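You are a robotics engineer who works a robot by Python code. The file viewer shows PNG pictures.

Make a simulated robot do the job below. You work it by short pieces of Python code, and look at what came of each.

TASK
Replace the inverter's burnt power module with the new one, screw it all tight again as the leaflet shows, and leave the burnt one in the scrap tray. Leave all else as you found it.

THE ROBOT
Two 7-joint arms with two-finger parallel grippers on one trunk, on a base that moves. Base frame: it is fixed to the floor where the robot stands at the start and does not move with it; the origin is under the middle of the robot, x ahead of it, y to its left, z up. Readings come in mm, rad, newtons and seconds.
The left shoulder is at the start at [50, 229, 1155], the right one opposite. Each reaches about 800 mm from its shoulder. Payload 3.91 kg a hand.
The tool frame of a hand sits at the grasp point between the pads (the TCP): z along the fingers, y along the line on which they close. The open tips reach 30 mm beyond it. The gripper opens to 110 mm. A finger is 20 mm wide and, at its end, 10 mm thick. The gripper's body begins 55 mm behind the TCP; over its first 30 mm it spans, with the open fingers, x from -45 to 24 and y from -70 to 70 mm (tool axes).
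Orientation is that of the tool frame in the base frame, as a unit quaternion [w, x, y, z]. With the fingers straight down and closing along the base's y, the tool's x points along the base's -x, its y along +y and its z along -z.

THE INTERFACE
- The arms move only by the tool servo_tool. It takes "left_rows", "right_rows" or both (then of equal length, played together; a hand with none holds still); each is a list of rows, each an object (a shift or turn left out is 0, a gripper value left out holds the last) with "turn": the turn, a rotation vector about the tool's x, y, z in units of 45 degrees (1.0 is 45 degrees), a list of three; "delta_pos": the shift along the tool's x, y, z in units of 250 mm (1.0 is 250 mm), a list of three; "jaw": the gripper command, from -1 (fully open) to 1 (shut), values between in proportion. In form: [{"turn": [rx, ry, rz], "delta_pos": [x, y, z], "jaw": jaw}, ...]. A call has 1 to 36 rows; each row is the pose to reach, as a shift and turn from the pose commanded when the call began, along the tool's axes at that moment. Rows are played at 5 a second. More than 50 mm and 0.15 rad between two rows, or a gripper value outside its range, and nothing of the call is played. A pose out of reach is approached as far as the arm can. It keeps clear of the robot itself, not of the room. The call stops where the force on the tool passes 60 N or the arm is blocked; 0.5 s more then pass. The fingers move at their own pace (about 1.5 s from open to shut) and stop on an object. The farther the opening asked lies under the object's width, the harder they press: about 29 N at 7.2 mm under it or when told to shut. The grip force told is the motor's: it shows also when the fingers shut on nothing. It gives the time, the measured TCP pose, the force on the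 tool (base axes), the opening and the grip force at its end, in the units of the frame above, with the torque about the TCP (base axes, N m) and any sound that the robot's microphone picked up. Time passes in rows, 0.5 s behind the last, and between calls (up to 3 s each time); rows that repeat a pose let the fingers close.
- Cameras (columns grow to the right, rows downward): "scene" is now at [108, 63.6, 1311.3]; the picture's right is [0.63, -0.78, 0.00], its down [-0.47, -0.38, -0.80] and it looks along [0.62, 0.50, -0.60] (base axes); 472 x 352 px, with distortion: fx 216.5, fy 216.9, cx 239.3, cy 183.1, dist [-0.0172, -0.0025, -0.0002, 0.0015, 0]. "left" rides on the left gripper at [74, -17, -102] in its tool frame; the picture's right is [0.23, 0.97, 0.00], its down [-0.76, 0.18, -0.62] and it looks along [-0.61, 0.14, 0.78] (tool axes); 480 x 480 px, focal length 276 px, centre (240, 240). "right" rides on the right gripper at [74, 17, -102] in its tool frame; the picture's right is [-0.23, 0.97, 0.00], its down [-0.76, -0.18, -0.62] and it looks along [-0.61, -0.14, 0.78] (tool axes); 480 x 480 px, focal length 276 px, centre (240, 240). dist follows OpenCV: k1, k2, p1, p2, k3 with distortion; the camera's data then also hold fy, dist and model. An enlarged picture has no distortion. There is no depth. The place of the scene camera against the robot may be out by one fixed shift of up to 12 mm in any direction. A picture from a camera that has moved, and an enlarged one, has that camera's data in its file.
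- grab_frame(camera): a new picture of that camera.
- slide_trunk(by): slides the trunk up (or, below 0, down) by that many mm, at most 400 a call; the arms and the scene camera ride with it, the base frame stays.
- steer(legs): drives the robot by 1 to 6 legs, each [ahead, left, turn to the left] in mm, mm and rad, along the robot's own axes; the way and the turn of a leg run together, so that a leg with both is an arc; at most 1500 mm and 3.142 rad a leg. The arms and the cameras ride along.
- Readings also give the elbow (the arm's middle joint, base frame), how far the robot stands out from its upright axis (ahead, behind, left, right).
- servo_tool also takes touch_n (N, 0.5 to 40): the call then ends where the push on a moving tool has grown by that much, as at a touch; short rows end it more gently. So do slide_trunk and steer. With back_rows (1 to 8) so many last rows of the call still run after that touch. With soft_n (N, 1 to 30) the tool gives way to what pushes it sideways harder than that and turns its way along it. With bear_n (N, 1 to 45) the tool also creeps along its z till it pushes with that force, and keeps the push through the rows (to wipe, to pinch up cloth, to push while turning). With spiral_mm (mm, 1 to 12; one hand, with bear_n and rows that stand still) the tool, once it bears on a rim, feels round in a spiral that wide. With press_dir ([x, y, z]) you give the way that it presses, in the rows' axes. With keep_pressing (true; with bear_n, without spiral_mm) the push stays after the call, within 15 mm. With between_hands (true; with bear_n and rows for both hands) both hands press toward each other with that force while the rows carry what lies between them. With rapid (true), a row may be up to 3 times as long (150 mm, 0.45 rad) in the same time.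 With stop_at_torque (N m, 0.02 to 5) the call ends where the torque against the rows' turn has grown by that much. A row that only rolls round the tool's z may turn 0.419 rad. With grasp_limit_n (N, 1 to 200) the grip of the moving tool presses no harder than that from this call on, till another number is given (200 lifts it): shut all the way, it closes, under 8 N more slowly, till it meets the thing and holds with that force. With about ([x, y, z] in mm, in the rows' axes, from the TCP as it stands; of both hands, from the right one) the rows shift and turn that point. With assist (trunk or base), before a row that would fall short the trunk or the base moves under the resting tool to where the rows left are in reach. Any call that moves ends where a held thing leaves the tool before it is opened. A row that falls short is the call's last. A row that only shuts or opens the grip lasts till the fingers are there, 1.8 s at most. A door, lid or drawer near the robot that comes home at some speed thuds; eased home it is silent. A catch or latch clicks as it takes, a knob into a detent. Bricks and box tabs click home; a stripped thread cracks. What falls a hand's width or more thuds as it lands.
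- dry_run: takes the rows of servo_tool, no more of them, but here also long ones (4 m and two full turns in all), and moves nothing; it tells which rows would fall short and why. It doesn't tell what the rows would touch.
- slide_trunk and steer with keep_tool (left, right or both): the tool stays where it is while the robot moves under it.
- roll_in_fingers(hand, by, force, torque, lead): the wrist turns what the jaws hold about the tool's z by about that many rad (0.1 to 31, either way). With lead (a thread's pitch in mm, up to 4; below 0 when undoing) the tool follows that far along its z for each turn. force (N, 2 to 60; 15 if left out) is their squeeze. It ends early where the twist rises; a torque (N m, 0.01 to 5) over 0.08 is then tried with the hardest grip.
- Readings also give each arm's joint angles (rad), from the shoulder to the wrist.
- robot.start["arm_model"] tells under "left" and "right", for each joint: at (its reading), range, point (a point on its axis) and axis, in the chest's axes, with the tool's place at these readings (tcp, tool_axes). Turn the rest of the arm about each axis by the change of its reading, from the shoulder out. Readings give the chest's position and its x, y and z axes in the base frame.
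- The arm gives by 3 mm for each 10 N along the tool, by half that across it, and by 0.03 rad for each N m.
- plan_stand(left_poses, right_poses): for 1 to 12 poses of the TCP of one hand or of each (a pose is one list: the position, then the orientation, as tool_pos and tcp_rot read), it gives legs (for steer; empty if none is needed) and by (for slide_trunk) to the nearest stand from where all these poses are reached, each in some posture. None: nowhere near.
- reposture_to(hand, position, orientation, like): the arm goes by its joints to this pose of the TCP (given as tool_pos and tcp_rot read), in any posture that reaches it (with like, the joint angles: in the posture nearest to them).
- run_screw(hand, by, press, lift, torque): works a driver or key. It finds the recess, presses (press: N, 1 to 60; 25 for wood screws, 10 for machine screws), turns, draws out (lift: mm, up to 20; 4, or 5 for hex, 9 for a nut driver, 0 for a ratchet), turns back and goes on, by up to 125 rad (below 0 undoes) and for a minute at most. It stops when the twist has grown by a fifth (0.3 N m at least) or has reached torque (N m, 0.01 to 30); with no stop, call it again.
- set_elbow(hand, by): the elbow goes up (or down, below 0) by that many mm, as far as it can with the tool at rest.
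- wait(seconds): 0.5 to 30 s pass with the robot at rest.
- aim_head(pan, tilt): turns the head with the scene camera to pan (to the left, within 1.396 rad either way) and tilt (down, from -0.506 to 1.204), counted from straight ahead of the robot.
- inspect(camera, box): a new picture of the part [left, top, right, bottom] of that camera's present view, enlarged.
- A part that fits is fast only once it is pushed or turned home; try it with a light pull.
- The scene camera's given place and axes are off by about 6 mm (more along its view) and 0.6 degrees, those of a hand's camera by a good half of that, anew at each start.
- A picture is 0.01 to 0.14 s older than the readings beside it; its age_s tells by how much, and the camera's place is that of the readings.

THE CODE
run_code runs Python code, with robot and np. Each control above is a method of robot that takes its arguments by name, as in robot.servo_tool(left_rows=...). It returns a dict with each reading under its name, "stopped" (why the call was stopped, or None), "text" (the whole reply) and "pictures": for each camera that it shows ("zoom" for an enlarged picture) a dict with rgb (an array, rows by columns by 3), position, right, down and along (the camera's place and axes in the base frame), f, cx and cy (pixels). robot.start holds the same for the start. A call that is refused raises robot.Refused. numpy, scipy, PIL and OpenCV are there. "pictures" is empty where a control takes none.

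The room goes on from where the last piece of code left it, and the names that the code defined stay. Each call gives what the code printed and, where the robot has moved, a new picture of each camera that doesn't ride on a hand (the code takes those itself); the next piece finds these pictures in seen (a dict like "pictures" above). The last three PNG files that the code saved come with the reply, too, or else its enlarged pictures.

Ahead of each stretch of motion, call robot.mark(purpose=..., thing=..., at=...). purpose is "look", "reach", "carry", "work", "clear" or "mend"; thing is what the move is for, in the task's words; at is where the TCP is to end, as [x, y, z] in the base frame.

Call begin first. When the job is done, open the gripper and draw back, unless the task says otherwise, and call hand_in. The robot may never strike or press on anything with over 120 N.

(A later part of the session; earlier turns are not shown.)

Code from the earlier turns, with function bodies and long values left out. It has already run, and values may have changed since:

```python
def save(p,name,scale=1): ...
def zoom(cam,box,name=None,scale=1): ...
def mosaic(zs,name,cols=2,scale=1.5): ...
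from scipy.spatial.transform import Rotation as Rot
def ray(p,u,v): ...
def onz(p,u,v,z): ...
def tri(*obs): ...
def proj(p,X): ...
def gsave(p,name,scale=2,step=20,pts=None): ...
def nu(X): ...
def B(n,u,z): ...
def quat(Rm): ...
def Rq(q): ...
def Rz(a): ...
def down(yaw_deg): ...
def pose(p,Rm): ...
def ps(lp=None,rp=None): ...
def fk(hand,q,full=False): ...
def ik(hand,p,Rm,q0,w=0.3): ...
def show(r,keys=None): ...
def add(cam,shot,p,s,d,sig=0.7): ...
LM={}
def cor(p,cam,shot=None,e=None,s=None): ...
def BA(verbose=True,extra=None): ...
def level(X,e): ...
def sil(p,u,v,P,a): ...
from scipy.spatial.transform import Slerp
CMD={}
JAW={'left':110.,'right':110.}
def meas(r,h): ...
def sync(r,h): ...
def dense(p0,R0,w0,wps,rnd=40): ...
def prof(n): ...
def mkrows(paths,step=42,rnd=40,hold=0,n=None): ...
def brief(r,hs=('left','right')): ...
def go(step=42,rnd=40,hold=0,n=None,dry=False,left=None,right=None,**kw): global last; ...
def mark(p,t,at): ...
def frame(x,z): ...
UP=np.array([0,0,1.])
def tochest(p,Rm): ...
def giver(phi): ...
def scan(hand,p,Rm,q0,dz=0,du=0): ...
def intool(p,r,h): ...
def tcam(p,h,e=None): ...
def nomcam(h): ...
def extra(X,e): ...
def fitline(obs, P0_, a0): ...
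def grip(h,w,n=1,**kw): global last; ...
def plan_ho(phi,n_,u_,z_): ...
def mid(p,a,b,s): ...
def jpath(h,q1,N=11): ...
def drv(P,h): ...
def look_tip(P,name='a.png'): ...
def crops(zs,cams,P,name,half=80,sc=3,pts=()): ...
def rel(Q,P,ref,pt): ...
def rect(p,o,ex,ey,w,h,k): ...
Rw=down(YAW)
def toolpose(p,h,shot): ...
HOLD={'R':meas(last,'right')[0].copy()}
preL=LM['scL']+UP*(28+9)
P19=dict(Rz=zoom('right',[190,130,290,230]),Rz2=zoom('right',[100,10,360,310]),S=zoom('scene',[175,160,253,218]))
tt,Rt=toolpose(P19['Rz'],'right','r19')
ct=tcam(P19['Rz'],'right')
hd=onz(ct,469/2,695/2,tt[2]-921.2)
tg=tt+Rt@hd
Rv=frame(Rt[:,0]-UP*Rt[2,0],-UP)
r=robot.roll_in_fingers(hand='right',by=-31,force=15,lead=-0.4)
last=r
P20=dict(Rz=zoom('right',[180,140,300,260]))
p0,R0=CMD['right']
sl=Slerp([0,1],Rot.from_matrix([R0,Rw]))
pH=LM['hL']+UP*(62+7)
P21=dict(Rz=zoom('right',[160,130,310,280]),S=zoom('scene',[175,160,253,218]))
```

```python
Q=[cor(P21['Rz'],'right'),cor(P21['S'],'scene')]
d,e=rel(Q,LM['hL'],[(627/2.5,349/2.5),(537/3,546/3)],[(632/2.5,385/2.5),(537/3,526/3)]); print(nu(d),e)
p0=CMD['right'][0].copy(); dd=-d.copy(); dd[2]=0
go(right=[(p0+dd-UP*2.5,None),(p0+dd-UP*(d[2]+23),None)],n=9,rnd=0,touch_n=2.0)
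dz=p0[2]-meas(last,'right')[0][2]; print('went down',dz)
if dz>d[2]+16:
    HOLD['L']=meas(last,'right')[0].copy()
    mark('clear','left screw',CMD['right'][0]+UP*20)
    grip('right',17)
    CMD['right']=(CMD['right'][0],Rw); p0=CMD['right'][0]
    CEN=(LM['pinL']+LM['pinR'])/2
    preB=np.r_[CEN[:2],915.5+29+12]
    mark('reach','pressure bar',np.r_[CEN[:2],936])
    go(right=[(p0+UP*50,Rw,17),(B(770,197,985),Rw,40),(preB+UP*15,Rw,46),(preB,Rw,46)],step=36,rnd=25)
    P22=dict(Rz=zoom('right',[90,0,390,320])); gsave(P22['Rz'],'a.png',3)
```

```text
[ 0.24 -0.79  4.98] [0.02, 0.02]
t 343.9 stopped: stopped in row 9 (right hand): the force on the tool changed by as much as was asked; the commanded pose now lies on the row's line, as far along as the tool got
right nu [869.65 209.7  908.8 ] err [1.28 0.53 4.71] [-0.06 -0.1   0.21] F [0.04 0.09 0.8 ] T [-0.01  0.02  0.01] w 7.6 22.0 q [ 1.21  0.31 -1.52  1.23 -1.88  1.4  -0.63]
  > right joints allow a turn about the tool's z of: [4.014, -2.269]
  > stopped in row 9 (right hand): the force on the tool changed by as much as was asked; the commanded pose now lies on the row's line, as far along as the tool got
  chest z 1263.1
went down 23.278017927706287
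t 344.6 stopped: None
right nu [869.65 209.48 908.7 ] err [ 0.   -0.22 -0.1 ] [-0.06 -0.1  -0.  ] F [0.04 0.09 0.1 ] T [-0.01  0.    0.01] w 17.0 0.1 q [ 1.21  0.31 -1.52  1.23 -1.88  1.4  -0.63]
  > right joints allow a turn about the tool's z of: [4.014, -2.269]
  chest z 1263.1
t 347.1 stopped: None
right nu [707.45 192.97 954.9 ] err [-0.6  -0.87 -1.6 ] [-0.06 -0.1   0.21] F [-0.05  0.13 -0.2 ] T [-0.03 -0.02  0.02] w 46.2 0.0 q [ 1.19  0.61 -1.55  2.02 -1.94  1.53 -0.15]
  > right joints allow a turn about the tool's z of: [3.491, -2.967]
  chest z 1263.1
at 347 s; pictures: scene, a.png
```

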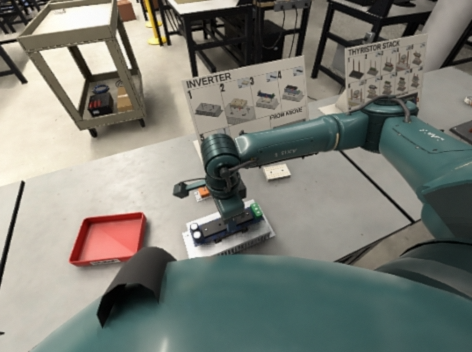

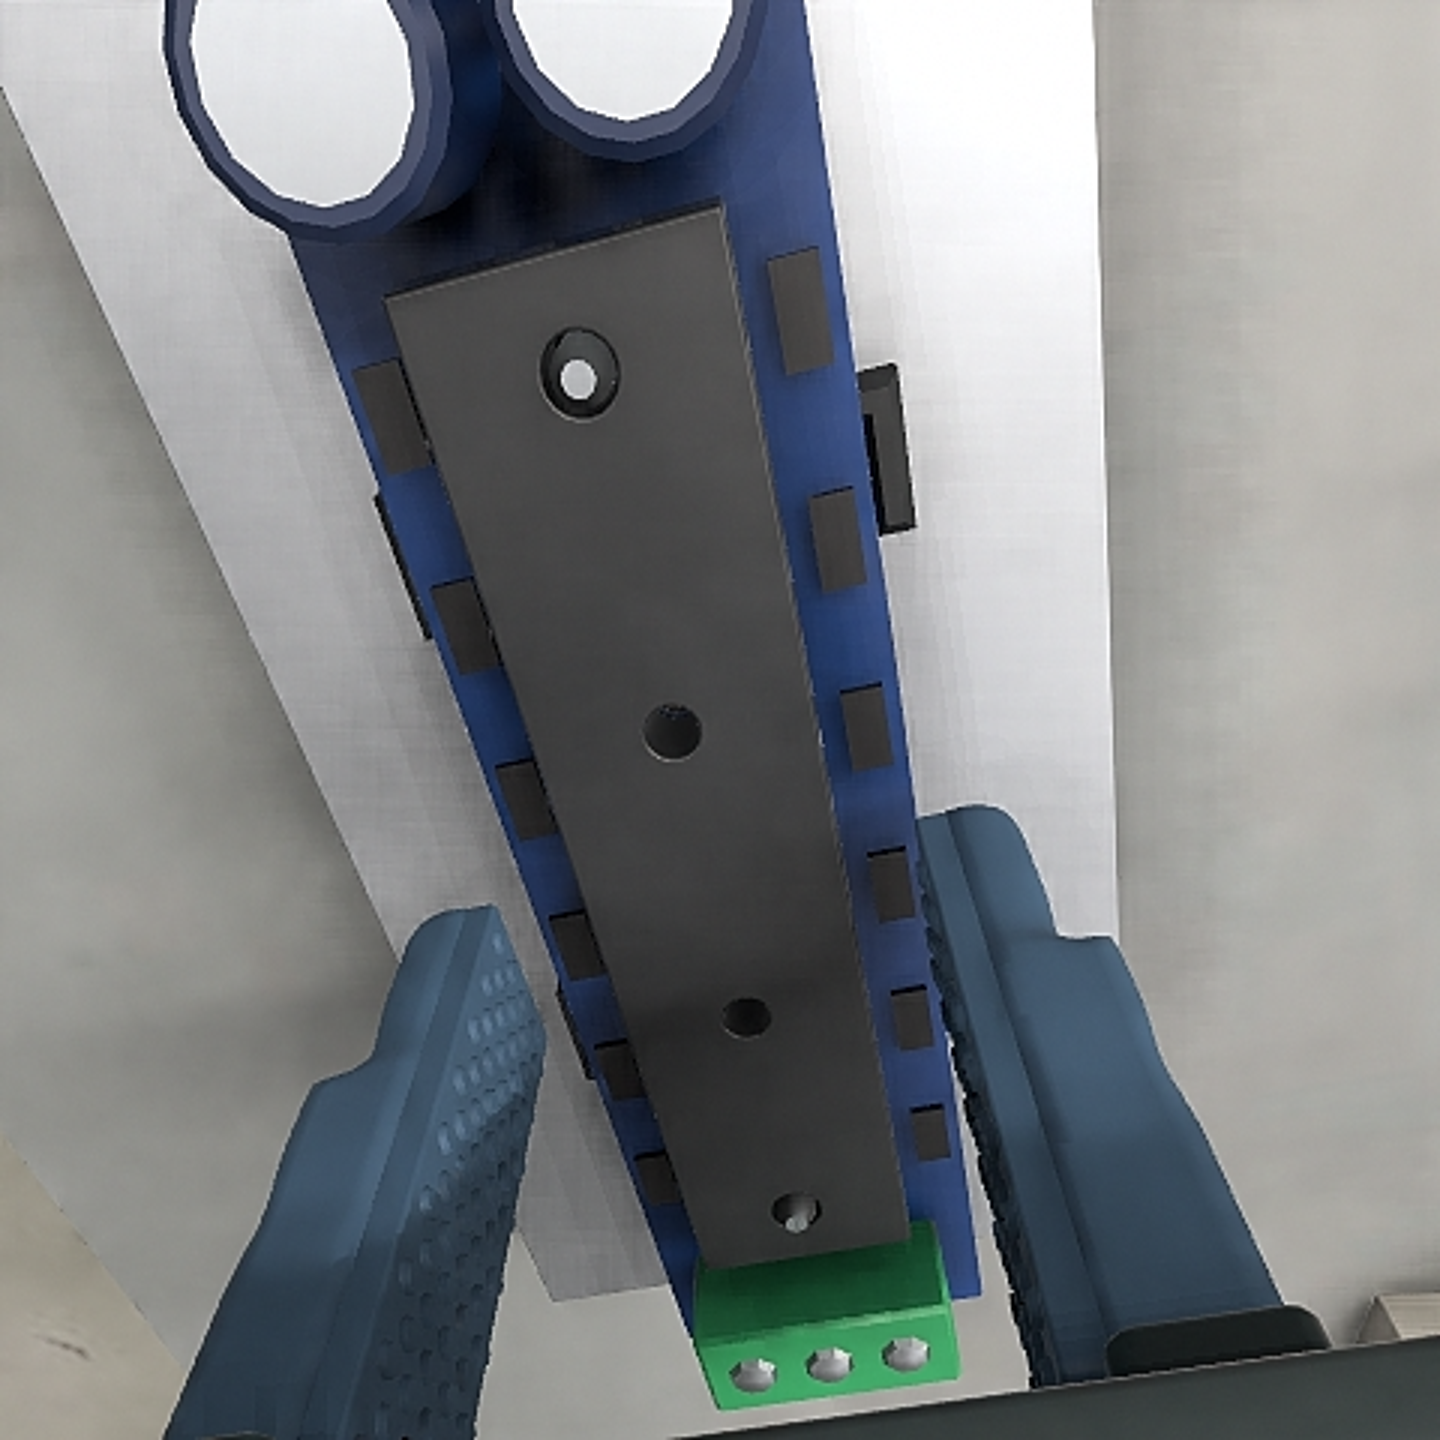

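```python
add('right','r22',P22['Rz'],3,dict(pinL=(578,379),pinR=(797,1224),hsFR=(553,1301),brBL=(894,364),brBL2=(916,528)))
names,sds=BA(extra=extra,verbose=False)
tt,Rt=toolpose(P22['Rz'],'right','r22'); print('tcp',nu(tt),nu(meas(last,'right')[0]),np.degrees(nu(Rt[:,2])))
c=cor(P22['Rz'],'right','r22'); zb=LM['barFL'][2]
hs=[onz(c,u/3,v/3,zb) for u,v in((580,374),(672,732),(746,1017),(797,1211))]
for h_ in hs: print(nu(h_))
print('pins',nu(LM['pinL']),nu(LM['pinR']),'corners',[nu(onz(c,u/3,v/3,zb)) for u,v in((386,298),(721,207),(706,1268),(908,1240))])
CEN=(LM['pinL']+LM['pinR'])/2; EU=LM['pinL']-LM['pinR']; EU[2]=0; EU/=np.linalg.norm(EU); Rw=frame(EU,-UP); print(nu(EU))
CMD['right']=(tt.copy(),Rt.copy())
pg_=np.r_[((hs[1]+hs[2])/2)[:2],zb-8.5+29]
go(right=[(pg_,Rw,42)],n=4)
grip('right',0,n=1,grasp_limit_n=20)
P23=dict(Rz=zoom('right',[90,0,390,320])); gsave(P23['Rz'],'a.png',3)
```

```text
tcp [708.58 193.06 953.9 ] [707.45 192.97 954.9 ] [  0.18  -0.09 -57.29]
[709.16 250.1  915.57]
[708.33 213.89 915.57]
[707.49 173.72 915.57]
[706.83 137.28 915.57]
pins [709.28 250.1  918.72] [706.67 137.74 918.69] corners [array([693.79, 260.2 , 915.57]), array([725.22, 259.48, 915.57]), array([690.58, 128.58, 915.57]), array([722.03, 127.21, 915.57])]
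[0.02 1.   0.  ]
t 348.7 stopped: None
right nu [706.5  193.76 937.  ] err [-1.41 -0.04  0.93] [-0.07  0.32 -0.17] F [-0.31 -0.63  0.3 ] T [ 0.01 -0.    0.  ] w 41.8 0.1 q [ 1.16  0.61 -1.57  2.   -1.97  1.5  -0.16]
  > right joints allow a turn about the tool's z of: [3.491, -2.967]
  chest z 1263.1
t 349.4 stopped: None
right nu [706.5  193.76 937.  ] err [-1.41 -0.04  0.93] [-0.13  0.22 -0.17] F [-0.46  0.89  0.3 ] T [0.04 0.   0.  ] w 31.4 19.2 q [ 1.16  0.6  -1.57  2.   -1.97  1.5  -0.15]
  > right joints allow a turn about the tool's z of: [3.491, -2.967]
  chest z 1263.1
at 349 s; pictures: scene, a.png
```

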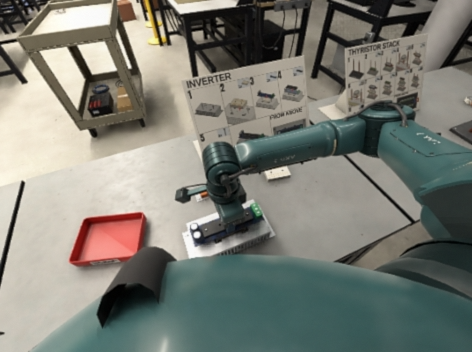

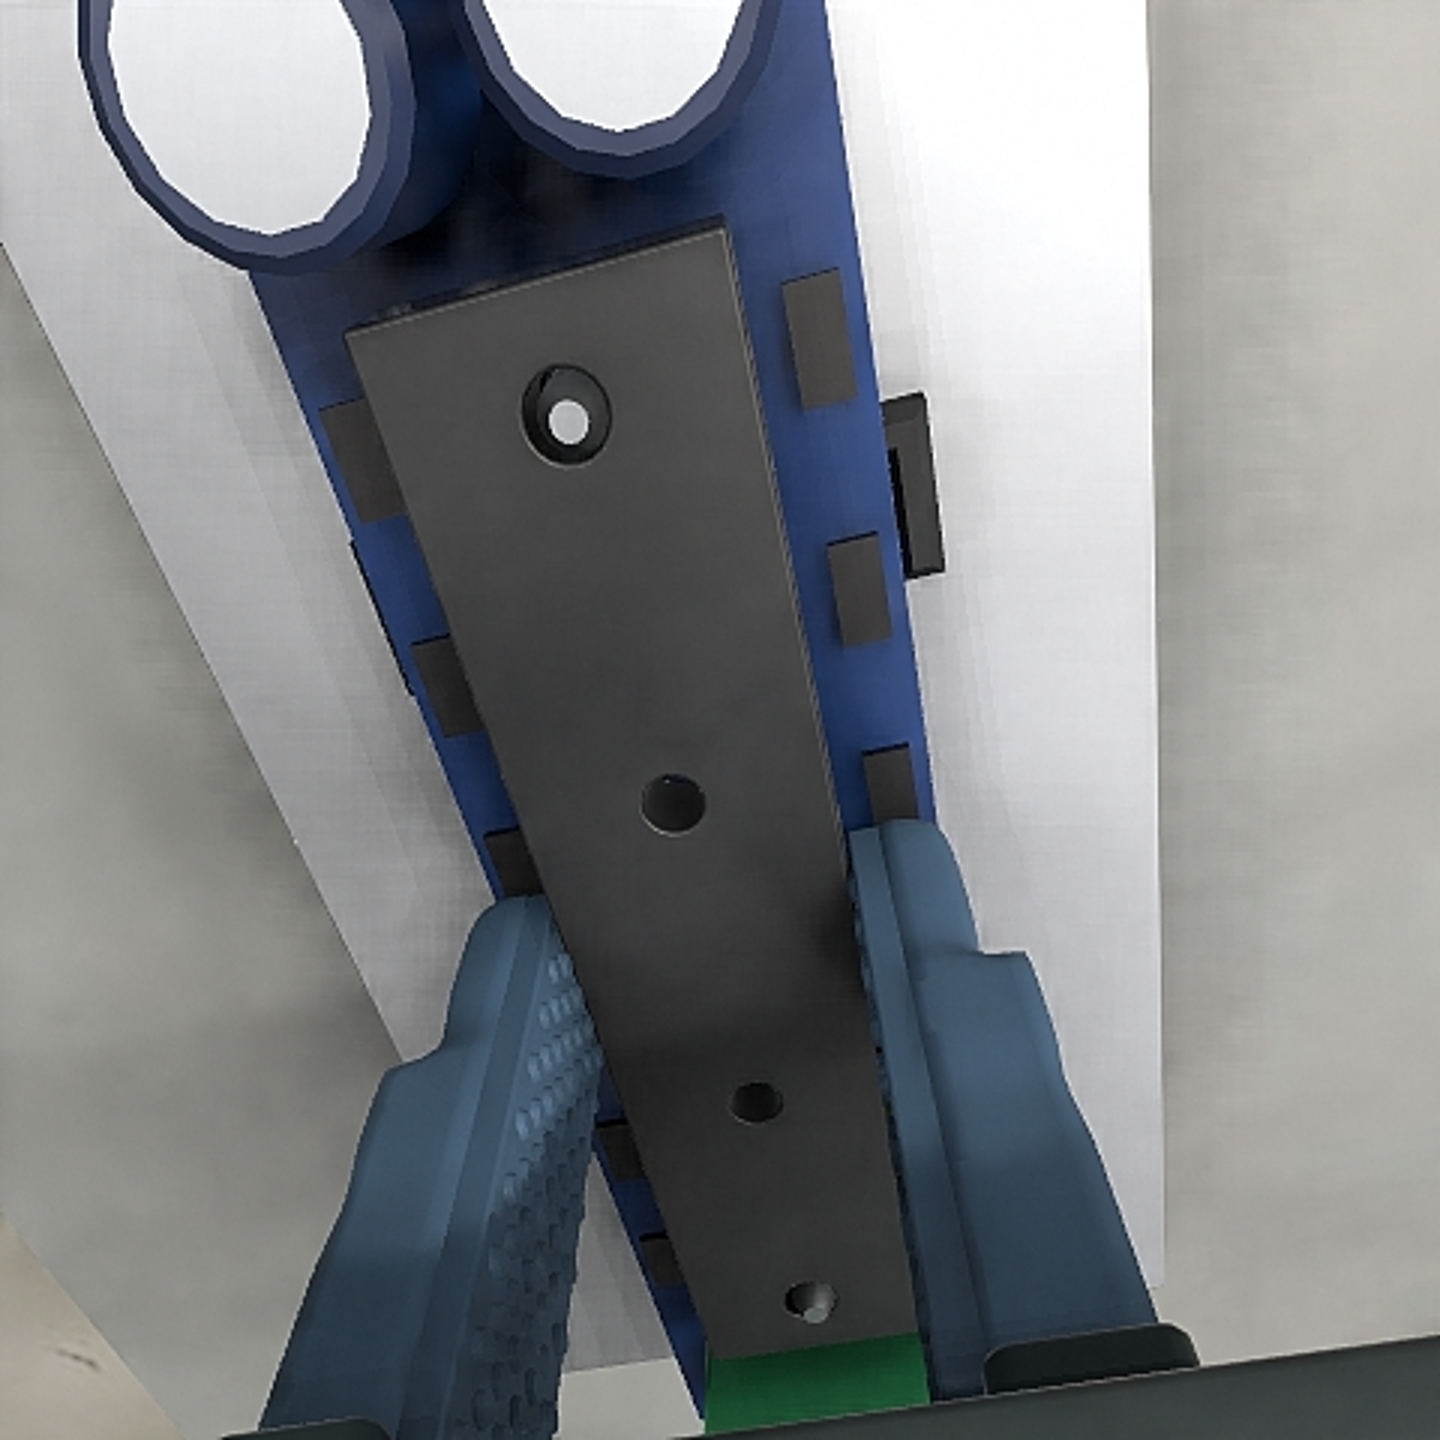

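```python
add('right','r23',P23['Rz'],3,dict(pinL=(568,422),pinR=(816,1314),hsBR=(1163,1285),brBL=(923,392),brBL2=(945,571)))
names,sds=BA(extra=extra,verbose=False)
tt,Rt=toolpose(P23['Rz'],'right','r23'); print('tcp',nu(tt),np.degrees(nu(Rt[:,2])),np.degrees(nu(Rt[:,0])[0]))
BAR_IN=(tt.copy(),Rt.copy()); CMD['right']=(tt.copy(),Rt.copy())
SET=B(700,-62,841.2+(tt[2]-903.4))
mark('carry','pressure bar (aside)',SET)
go(right=[(tt+UP*20,None)],step=6)
if last['stopped'] is None and abs(last['right_wrist_force'][2])<4:
    go(right=[(tt+UP*48,None),(np.r_[SET[:2],tt[2]+48]+B(0,25,0),None),(SET+UP*40,None),(SET+UP*5,None)],step=36,rnd=25)
    go(right=[(SET-UP*4,None)],n=4,touch_n=2.5)
P24=dict(Rz=zoom('right',[90,0,390,320]),S=robot.grab_frame(camera='scene')['pictures']['scene']); gsave(P24['Rz'],'a.png',2)
P24['Sz']=zoom('scene',[175,185,285,262]); gsave(P24['Sz'],'b.png',3)
```

```text
tcp [707.68 193.56 936.73] [ -0.25   0.02 -57.3 ] 1.5573808433687457
t 350.7 stopped: None
right nu [706.51 193.09 956.8 ] err [-1.18 -0.46  0.07] [-0.04 -0.02  0.05] F [-0.44 -0.23 -1.3 ] T [-0.01  0.   -0.01] w 31.3 19.0 q [ 1.19  0.61 -1.54  2.03 -1.93  1.54 -0.14]
  > right joints allow a turn about the tool's z of: [3.316, -2.967]
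  chest z 1263.1
t 353.6 stopped: None
right nu [699.   -62.06 880.1 ] err [-1.   -0.06  0.57] [ 0.06 -0.08  0.05] F [-0.81  0.62 -0.8 ] T [ 0.02  0.01 -0.01] w 31.3 18.9 q [ 1.04  1.27 -1.61  1.92 -1.93  1.13 -0.83]
  > right joints allow a turn about the tool's z of: [3.84, -2.094]
  chest z 1260.1
t 354.9 stopped: stopped in row 4 (right hand): the force on the tool changed by as much as was asked; the commanded pose now lies on the row's line, as far along as the tool got
right nu [699.36 -62.01 873.5 ] err [-0.64 -0.01  2.97] [-0.04 -0.02  0.05] F [-0.62 -0.37  0.8 ] T [0.   0.03 0.03] w 31.3 19.5 q [ 1.03  1.26 -1.61  1.91 -1.93  1.12 -0.83]
  > right joints allow a turn about the tool's z of: [3.84, -2.094]
  > stopped in row 4 (right hand): the force on the tool changed by as much as was asked; the commanded pose now lies on the row's line, as far along as the tool got
  chest z 1260.0
at 355 s; pictures: scene, a.png, b.png
```

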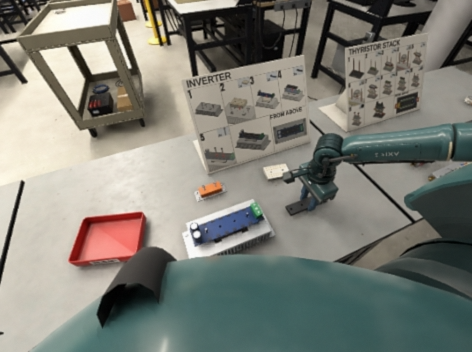

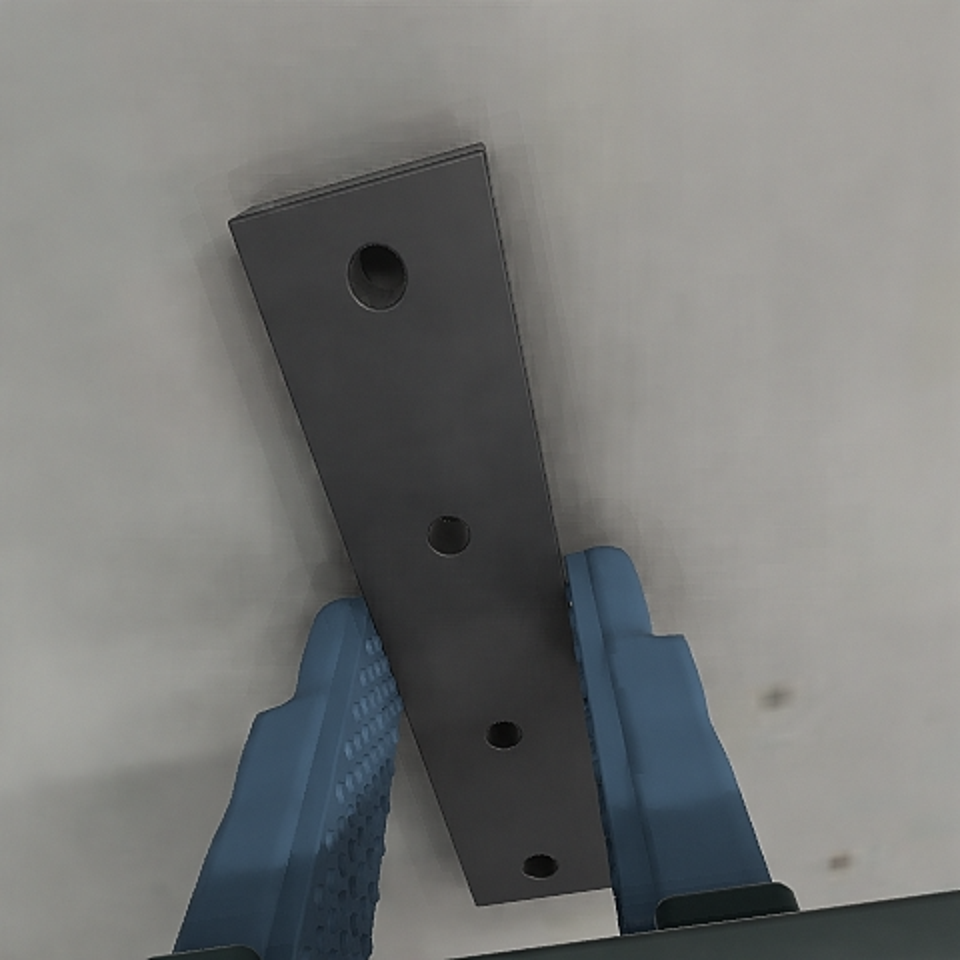

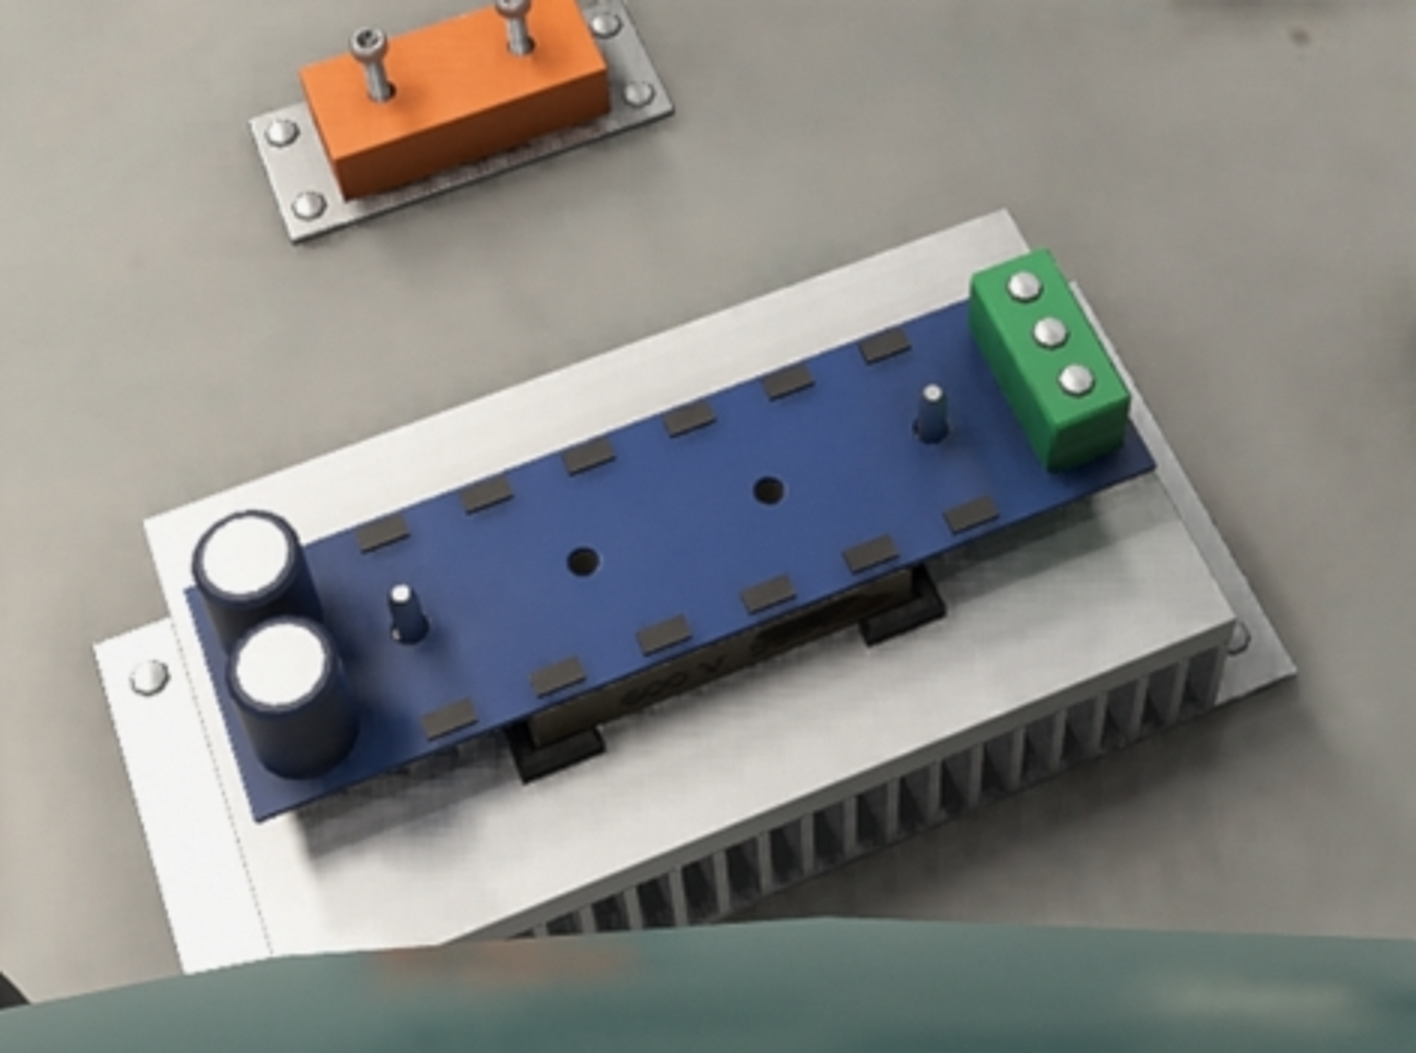

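```python
BAR_OUT=(meas(last,'right')[0].copy(),Rt.copy())
mark('clear','pressure bar',CMD['right'][0]+UP*30)
grip('right',46)
CMD['right']=(CMD['right'][0]+B(.7,0,-.5),Rt.copy()); p0=CMD['right'][0]
preP=np.r_[CEN[:2],925.6+18]
mark('reach','circuit board',np.r_[CEN[:2],925.6])
go(right=[(p0+UP*55,Rw,50),(B(703,20,985),Rw,60),(np.r_[CEN[:2],985]-B(0,15,0),Rw,66),(preP,Rw,66)],step=38,rnd=25)
P25=dict(Rz=zoom('right',[90,0,390,320])); gsave(P25['Rz'],'a.png',3)
```

```text
t 355.5 stopped: None
right nu [699.36 -62.01 873.4 ] err [ 0.   0.  -0.1] [0. 0. 0.] F [-0.67 -0.45  0.1 ] T [-0.    0.01 -0.01] w 46.1 0.1 q [ 1.03  1.26 -1.61  1.91 -1.93  1.12 -0.83]
  > right joints allow a turn about the tool's z of: [3.84, -2.094]
  chest z 1260.1
t 358.3 stopped: None
right nu [706.64 193.14 945.9 ] err [-1.33 -0.78  2.3 ] [-0.03 -0.25  0.34] F [ 0.12  1.39 -0.9 ] T [0.01 0.03 0.  ] w 65.4 0.1 q [ 1.16  0.61 -1.55  2.02 -1.97  1.52 -0.15]
  > right joints allow a turn about the tool's z of: [3.491, -2.967]
  chest z 1261.8
at 358 s; pictures: scene, a.png
```

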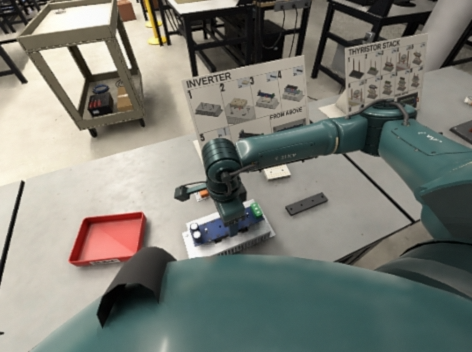

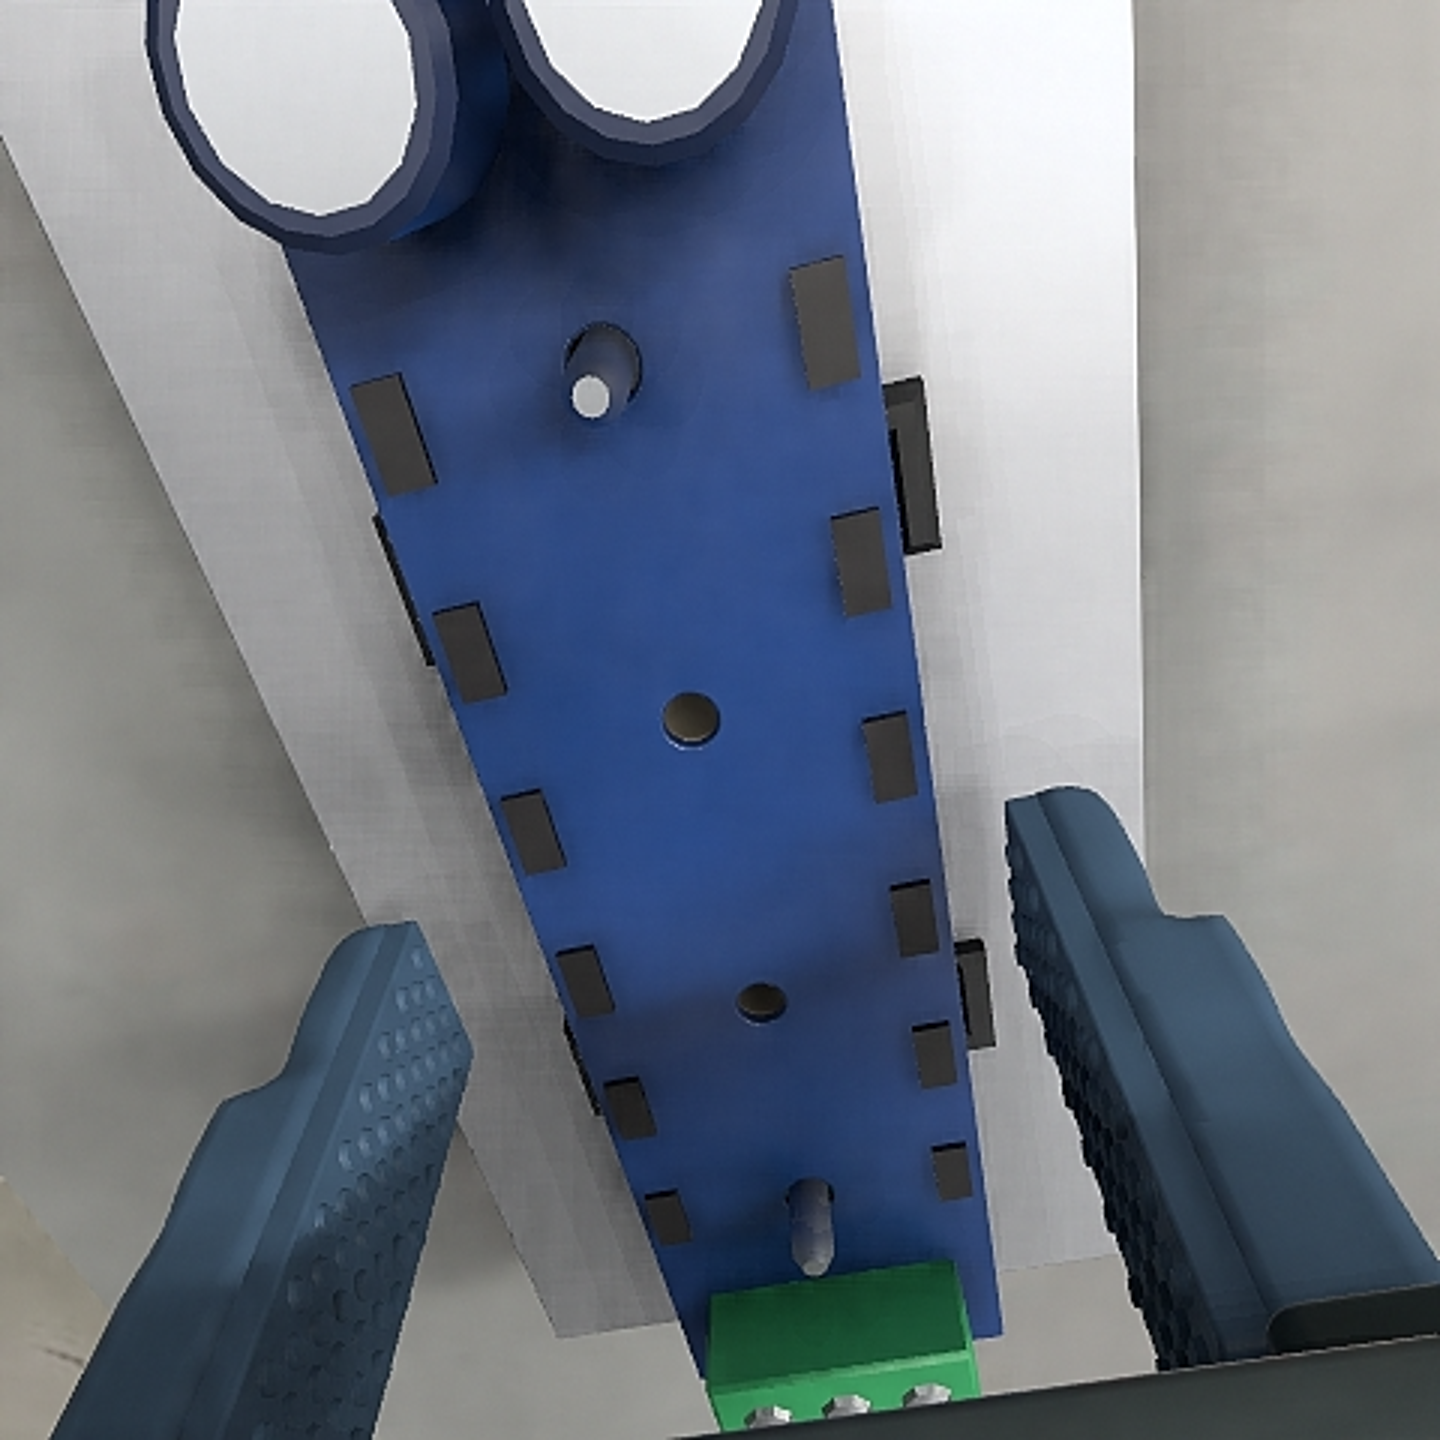

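```python
add('right','r25',P25['Rz'],3,dict(pinL=(590,396),pinR=(817,1267),hsFR=(559,1337),brBL=(921,377),brBL2=(942,547),brBR=(995,1045)))
add('scene','s24',P24['Sz'],3,dict(pinL=(401,594),pinR=(933,392),hsBL=(145,521),hsBR=(1004,209),hsFR=(1236,620),baFR=(1296,673),baBL=(94,646),plFL=(294,239),plFR=(674,110)))
names,sds=BA(extra=extra,verbose=False)
tt,Rt=toolpose(P25['Rz'],'right','r25'); print('tcp',nu(tt),nu(meas(last,'right')[0]),np.degrees(nu(Rt[:,2])),np.degrees(nu(Rt[:,0])[0]))
c=cor(P25['Rz'],'right','r25'); zp=LM['pcbFL'][2]
hs=[onz(c,u/3,v/3,zp) for u,v in((603,365),(691,720),(761,1002),(809,1196))]
print([nu(h_) for h_ in hs])
CMD['right']=(tt.copy(),Rt.copy())
pg_=np.r_[((hs[1]+hs[2])/2)[:2],zp-1.6-4.5+28.5]
go(right=[(pg_,Rw,60)],n=4)
grip('right',0,n=1,grasp_limit_n=13)
P26=dict(Rz=zoom('right',[90,0,390,320])); gsave(P26['Rz'],'a.png',3)
PCB_IN_READ=meas(last,'right')
mark('carry','circuit board (aside)',BAR_OUT[0]+UP*2)
go(right=[(CMD['right'][0]+UP*21,None)],step=6)
P27=dict(Rz=zoom('right',[90,0,390,320]),S=zoom('scene',[175,190,285,262])); gsave(P27['Rz'],'b.png',2); gsave(P27['S'],'c.png',3)
```

```text
tcp [706.51 193.41 945.02] [706.64 193.14 945.9 ] [  0.26  -0.04 -57.3 ] 1.213712526774468
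[array([709.26, 250.25, 903.4 ]), array([708.39, 213.8 , 903.4 ]), array([707.45, 173.71, 903.4 ]), array([706.56, 137.15, 903.4 ])]
t 359.8 stopped: None
right nu [707.62 193.1  926.3 ] err [-0.3  -0.65  0.5 ] [0.03 0.25 0.18] F [ 0.54 -0.04  1.1 ] T [ 0.   -0.01 -0.02] w 59.8 0.1 q [ 1.13  0.6  -1.57  1.98 -2.    1.49 -0.17]
  > right joints allow a turn about the tool's z of: [3.491, -2.967]
  chest z 1261.8
t 360.8 stopped: None
right nu [707.62 193.1  926.3 ] err [-0.3  -0.65  0.5 ] [0.03 0.25 0.18] F [-0.09  0.04 -0.4 ] T [-0.01  0.03  0.01] w 51.9 11.7 q [ 1.13  0.6  -1.57  1.98 -2.    1.49 -0.17]
  > right joints allow a turn about the tool's z of: [3.491, -2.967]
  chest z 1261.8
t 362.0 stopped: None
right nu [708.5  194.46 947.7 ] err [0.58 0.7  0.9 ] [0.03 0.25 0.18] F [-0.27 -0.09 -0.9 ] T [-0.02  0.01  0.01] w 51.9 11.0 q [ 1.16  0.61 -1.54  2.01 -1.96  1.53 -0.16]
  > right joints allow a turn about the tool's z of: [3.491, -2.967]
  chest z 1261.8
at 362 s; pictures: scene, a.png, b.png, c.png
```

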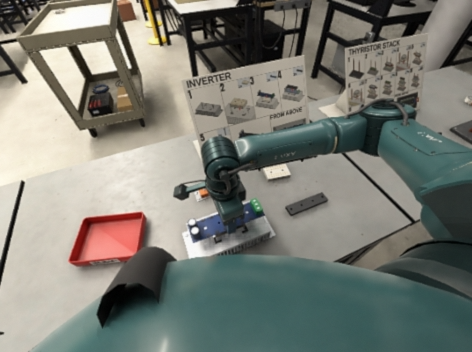

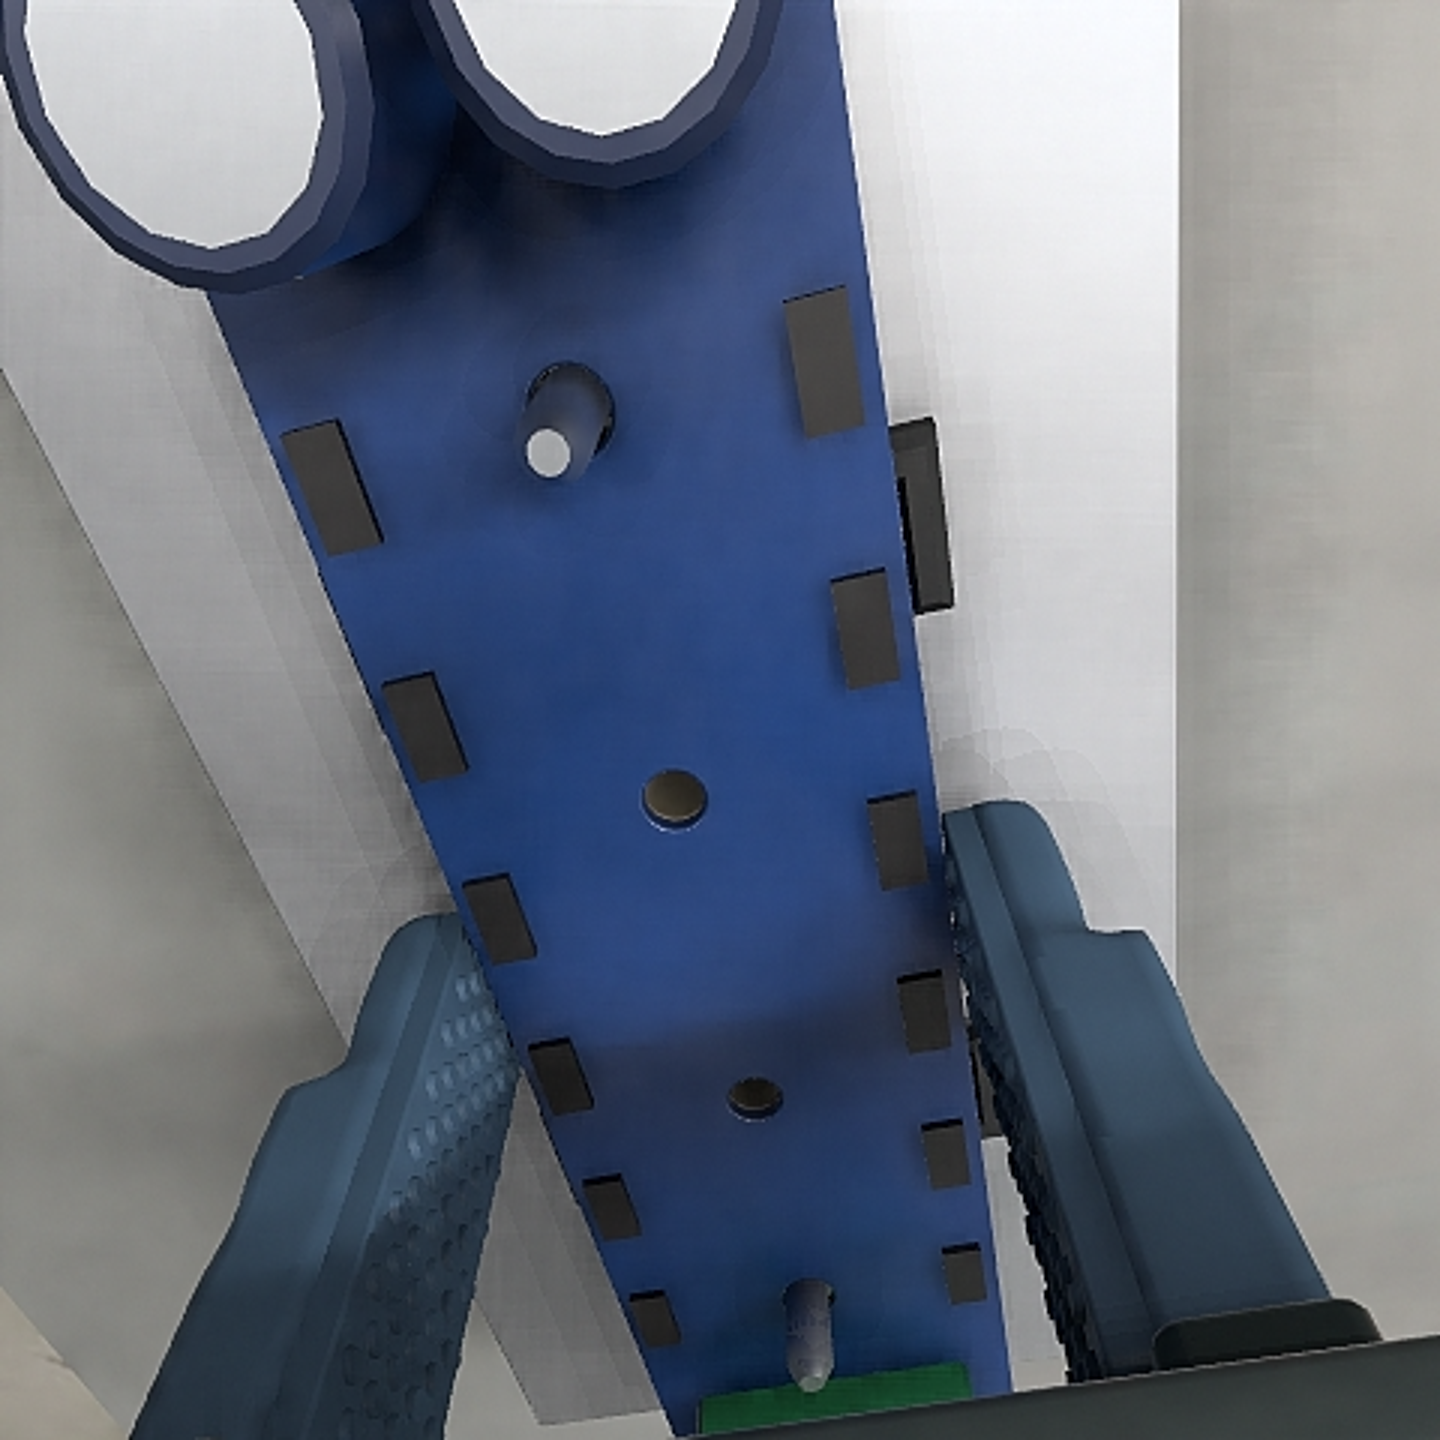

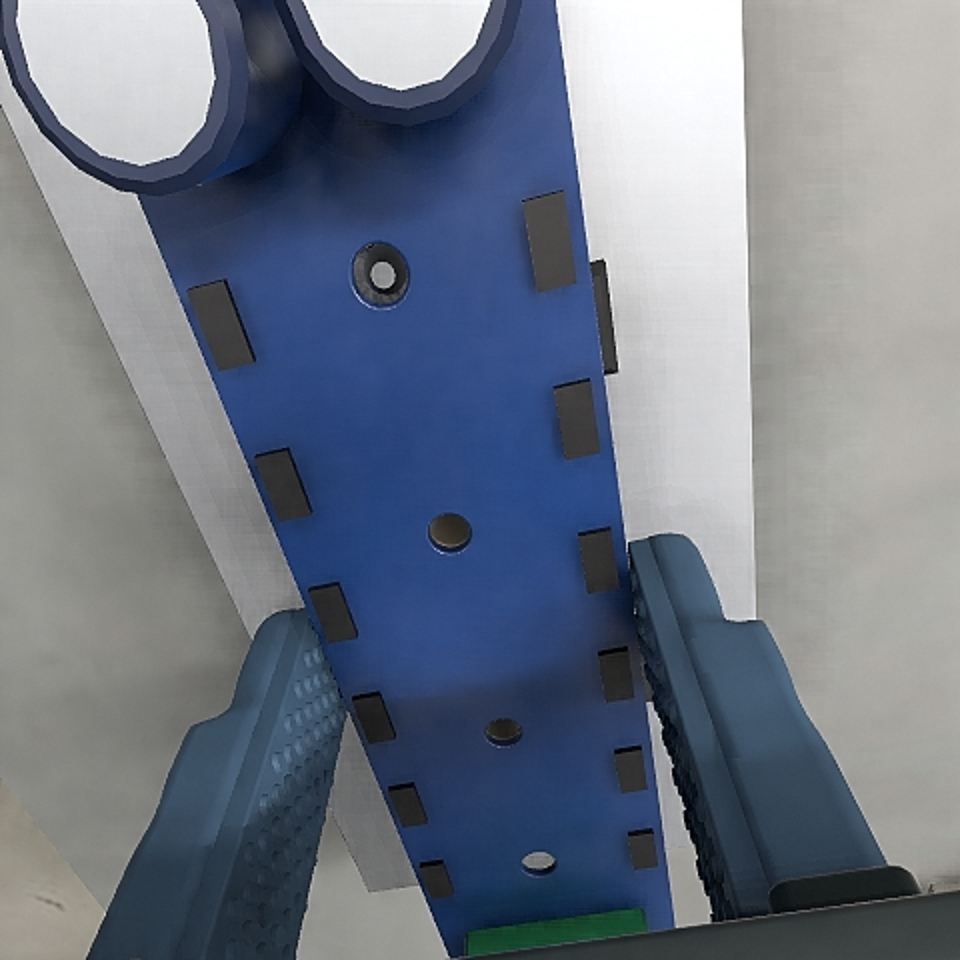

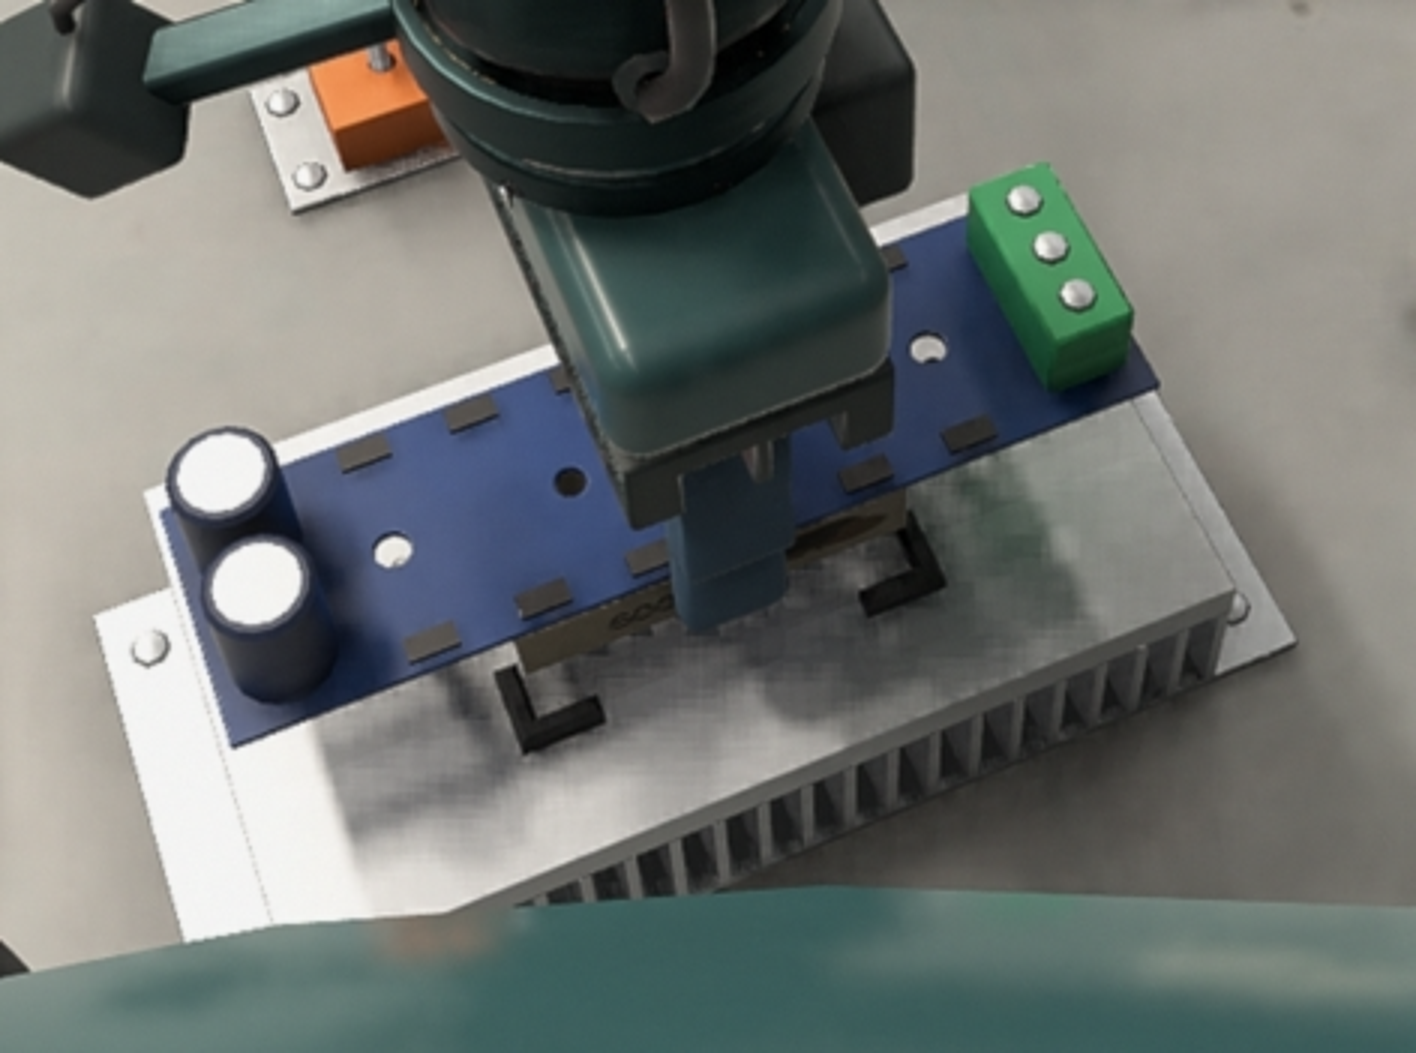

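```python
p0=CMD['right'][0].copy()
SETP=B(612,-58,925.8-44.2)
rw=[(p0+UP*22,None),(np.r_[SETP[:2],p0[2]+22]+B(8,50,0),None),(SETP+UP*35,None),(SETP+UP*5,None)]
r=go(dry=True,right=rw,step=24,rnd=25)
if 'every row' in r['text']:
    mark('carry','circuit board with the burnt module (aside)',SETP)
    go(right=rw,step=24,rnd=25,grasp_limit_n=22)
    if last['stopped'] is None: go(right=[(SETP-UP*4,None)],n=5,touch_n=2.5)
P28=dict(Rz=zoom('right',[90,0,390,320]),S=zoom('scene',[260,195,360,262]),S2=zoom('scene',[185,195,275,255])); gsave(P28['Rz'],'a.png',2); gsave(P28['S'],'b.png',2); gsave(P28['S2'],'c.png',3)
```

```text
17 rows: every row is in reach
t 365.8 stopped: None
right nu [613.65 -56.74 886.5 ] err [ 1.65  1.26 -0.1 ] [0.03 0.25 0.34] F [ 0.49  0.32 -1.4 ] T [-0.02  0.01 -0.02] w 51.7 22.6 q [ 0.93  1.47 -1.64  2.2  -2.08  1.07 -0.7 ]
  > right joints allow a turn about the tool's z of: [3.665, -2.269]
  chest z 1262.3
t 367.2 stopped: stopped in row 5 (right hand): the force on the tool changed by as much as was asked; the commanded pose now lies on the row's line, as far along as the tool got
right nu [611.29 -57.49 881.8 ] err [-0.71  0.51  4.2 ] [0.03 0.25 0.18] F [ 0.81 -0.17 -1.2 ] T [-0.04  0.01  0.01] w 51.7 22.8 q [ 0.92  1.46 -1.64  2.19 -2.09  1.06 -0.7 ]
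  > right joints allow a turn about the tool's z of: [3.665, -2.269]
  > stopped in row 5 (right hand): the force on the tool changed by as much as was asked; the commanded pose now lies on the row's line, as far along as the tool got
  chest z 1262.2
at 367 s; pictures: scene, a.png, b.png, c.png
```

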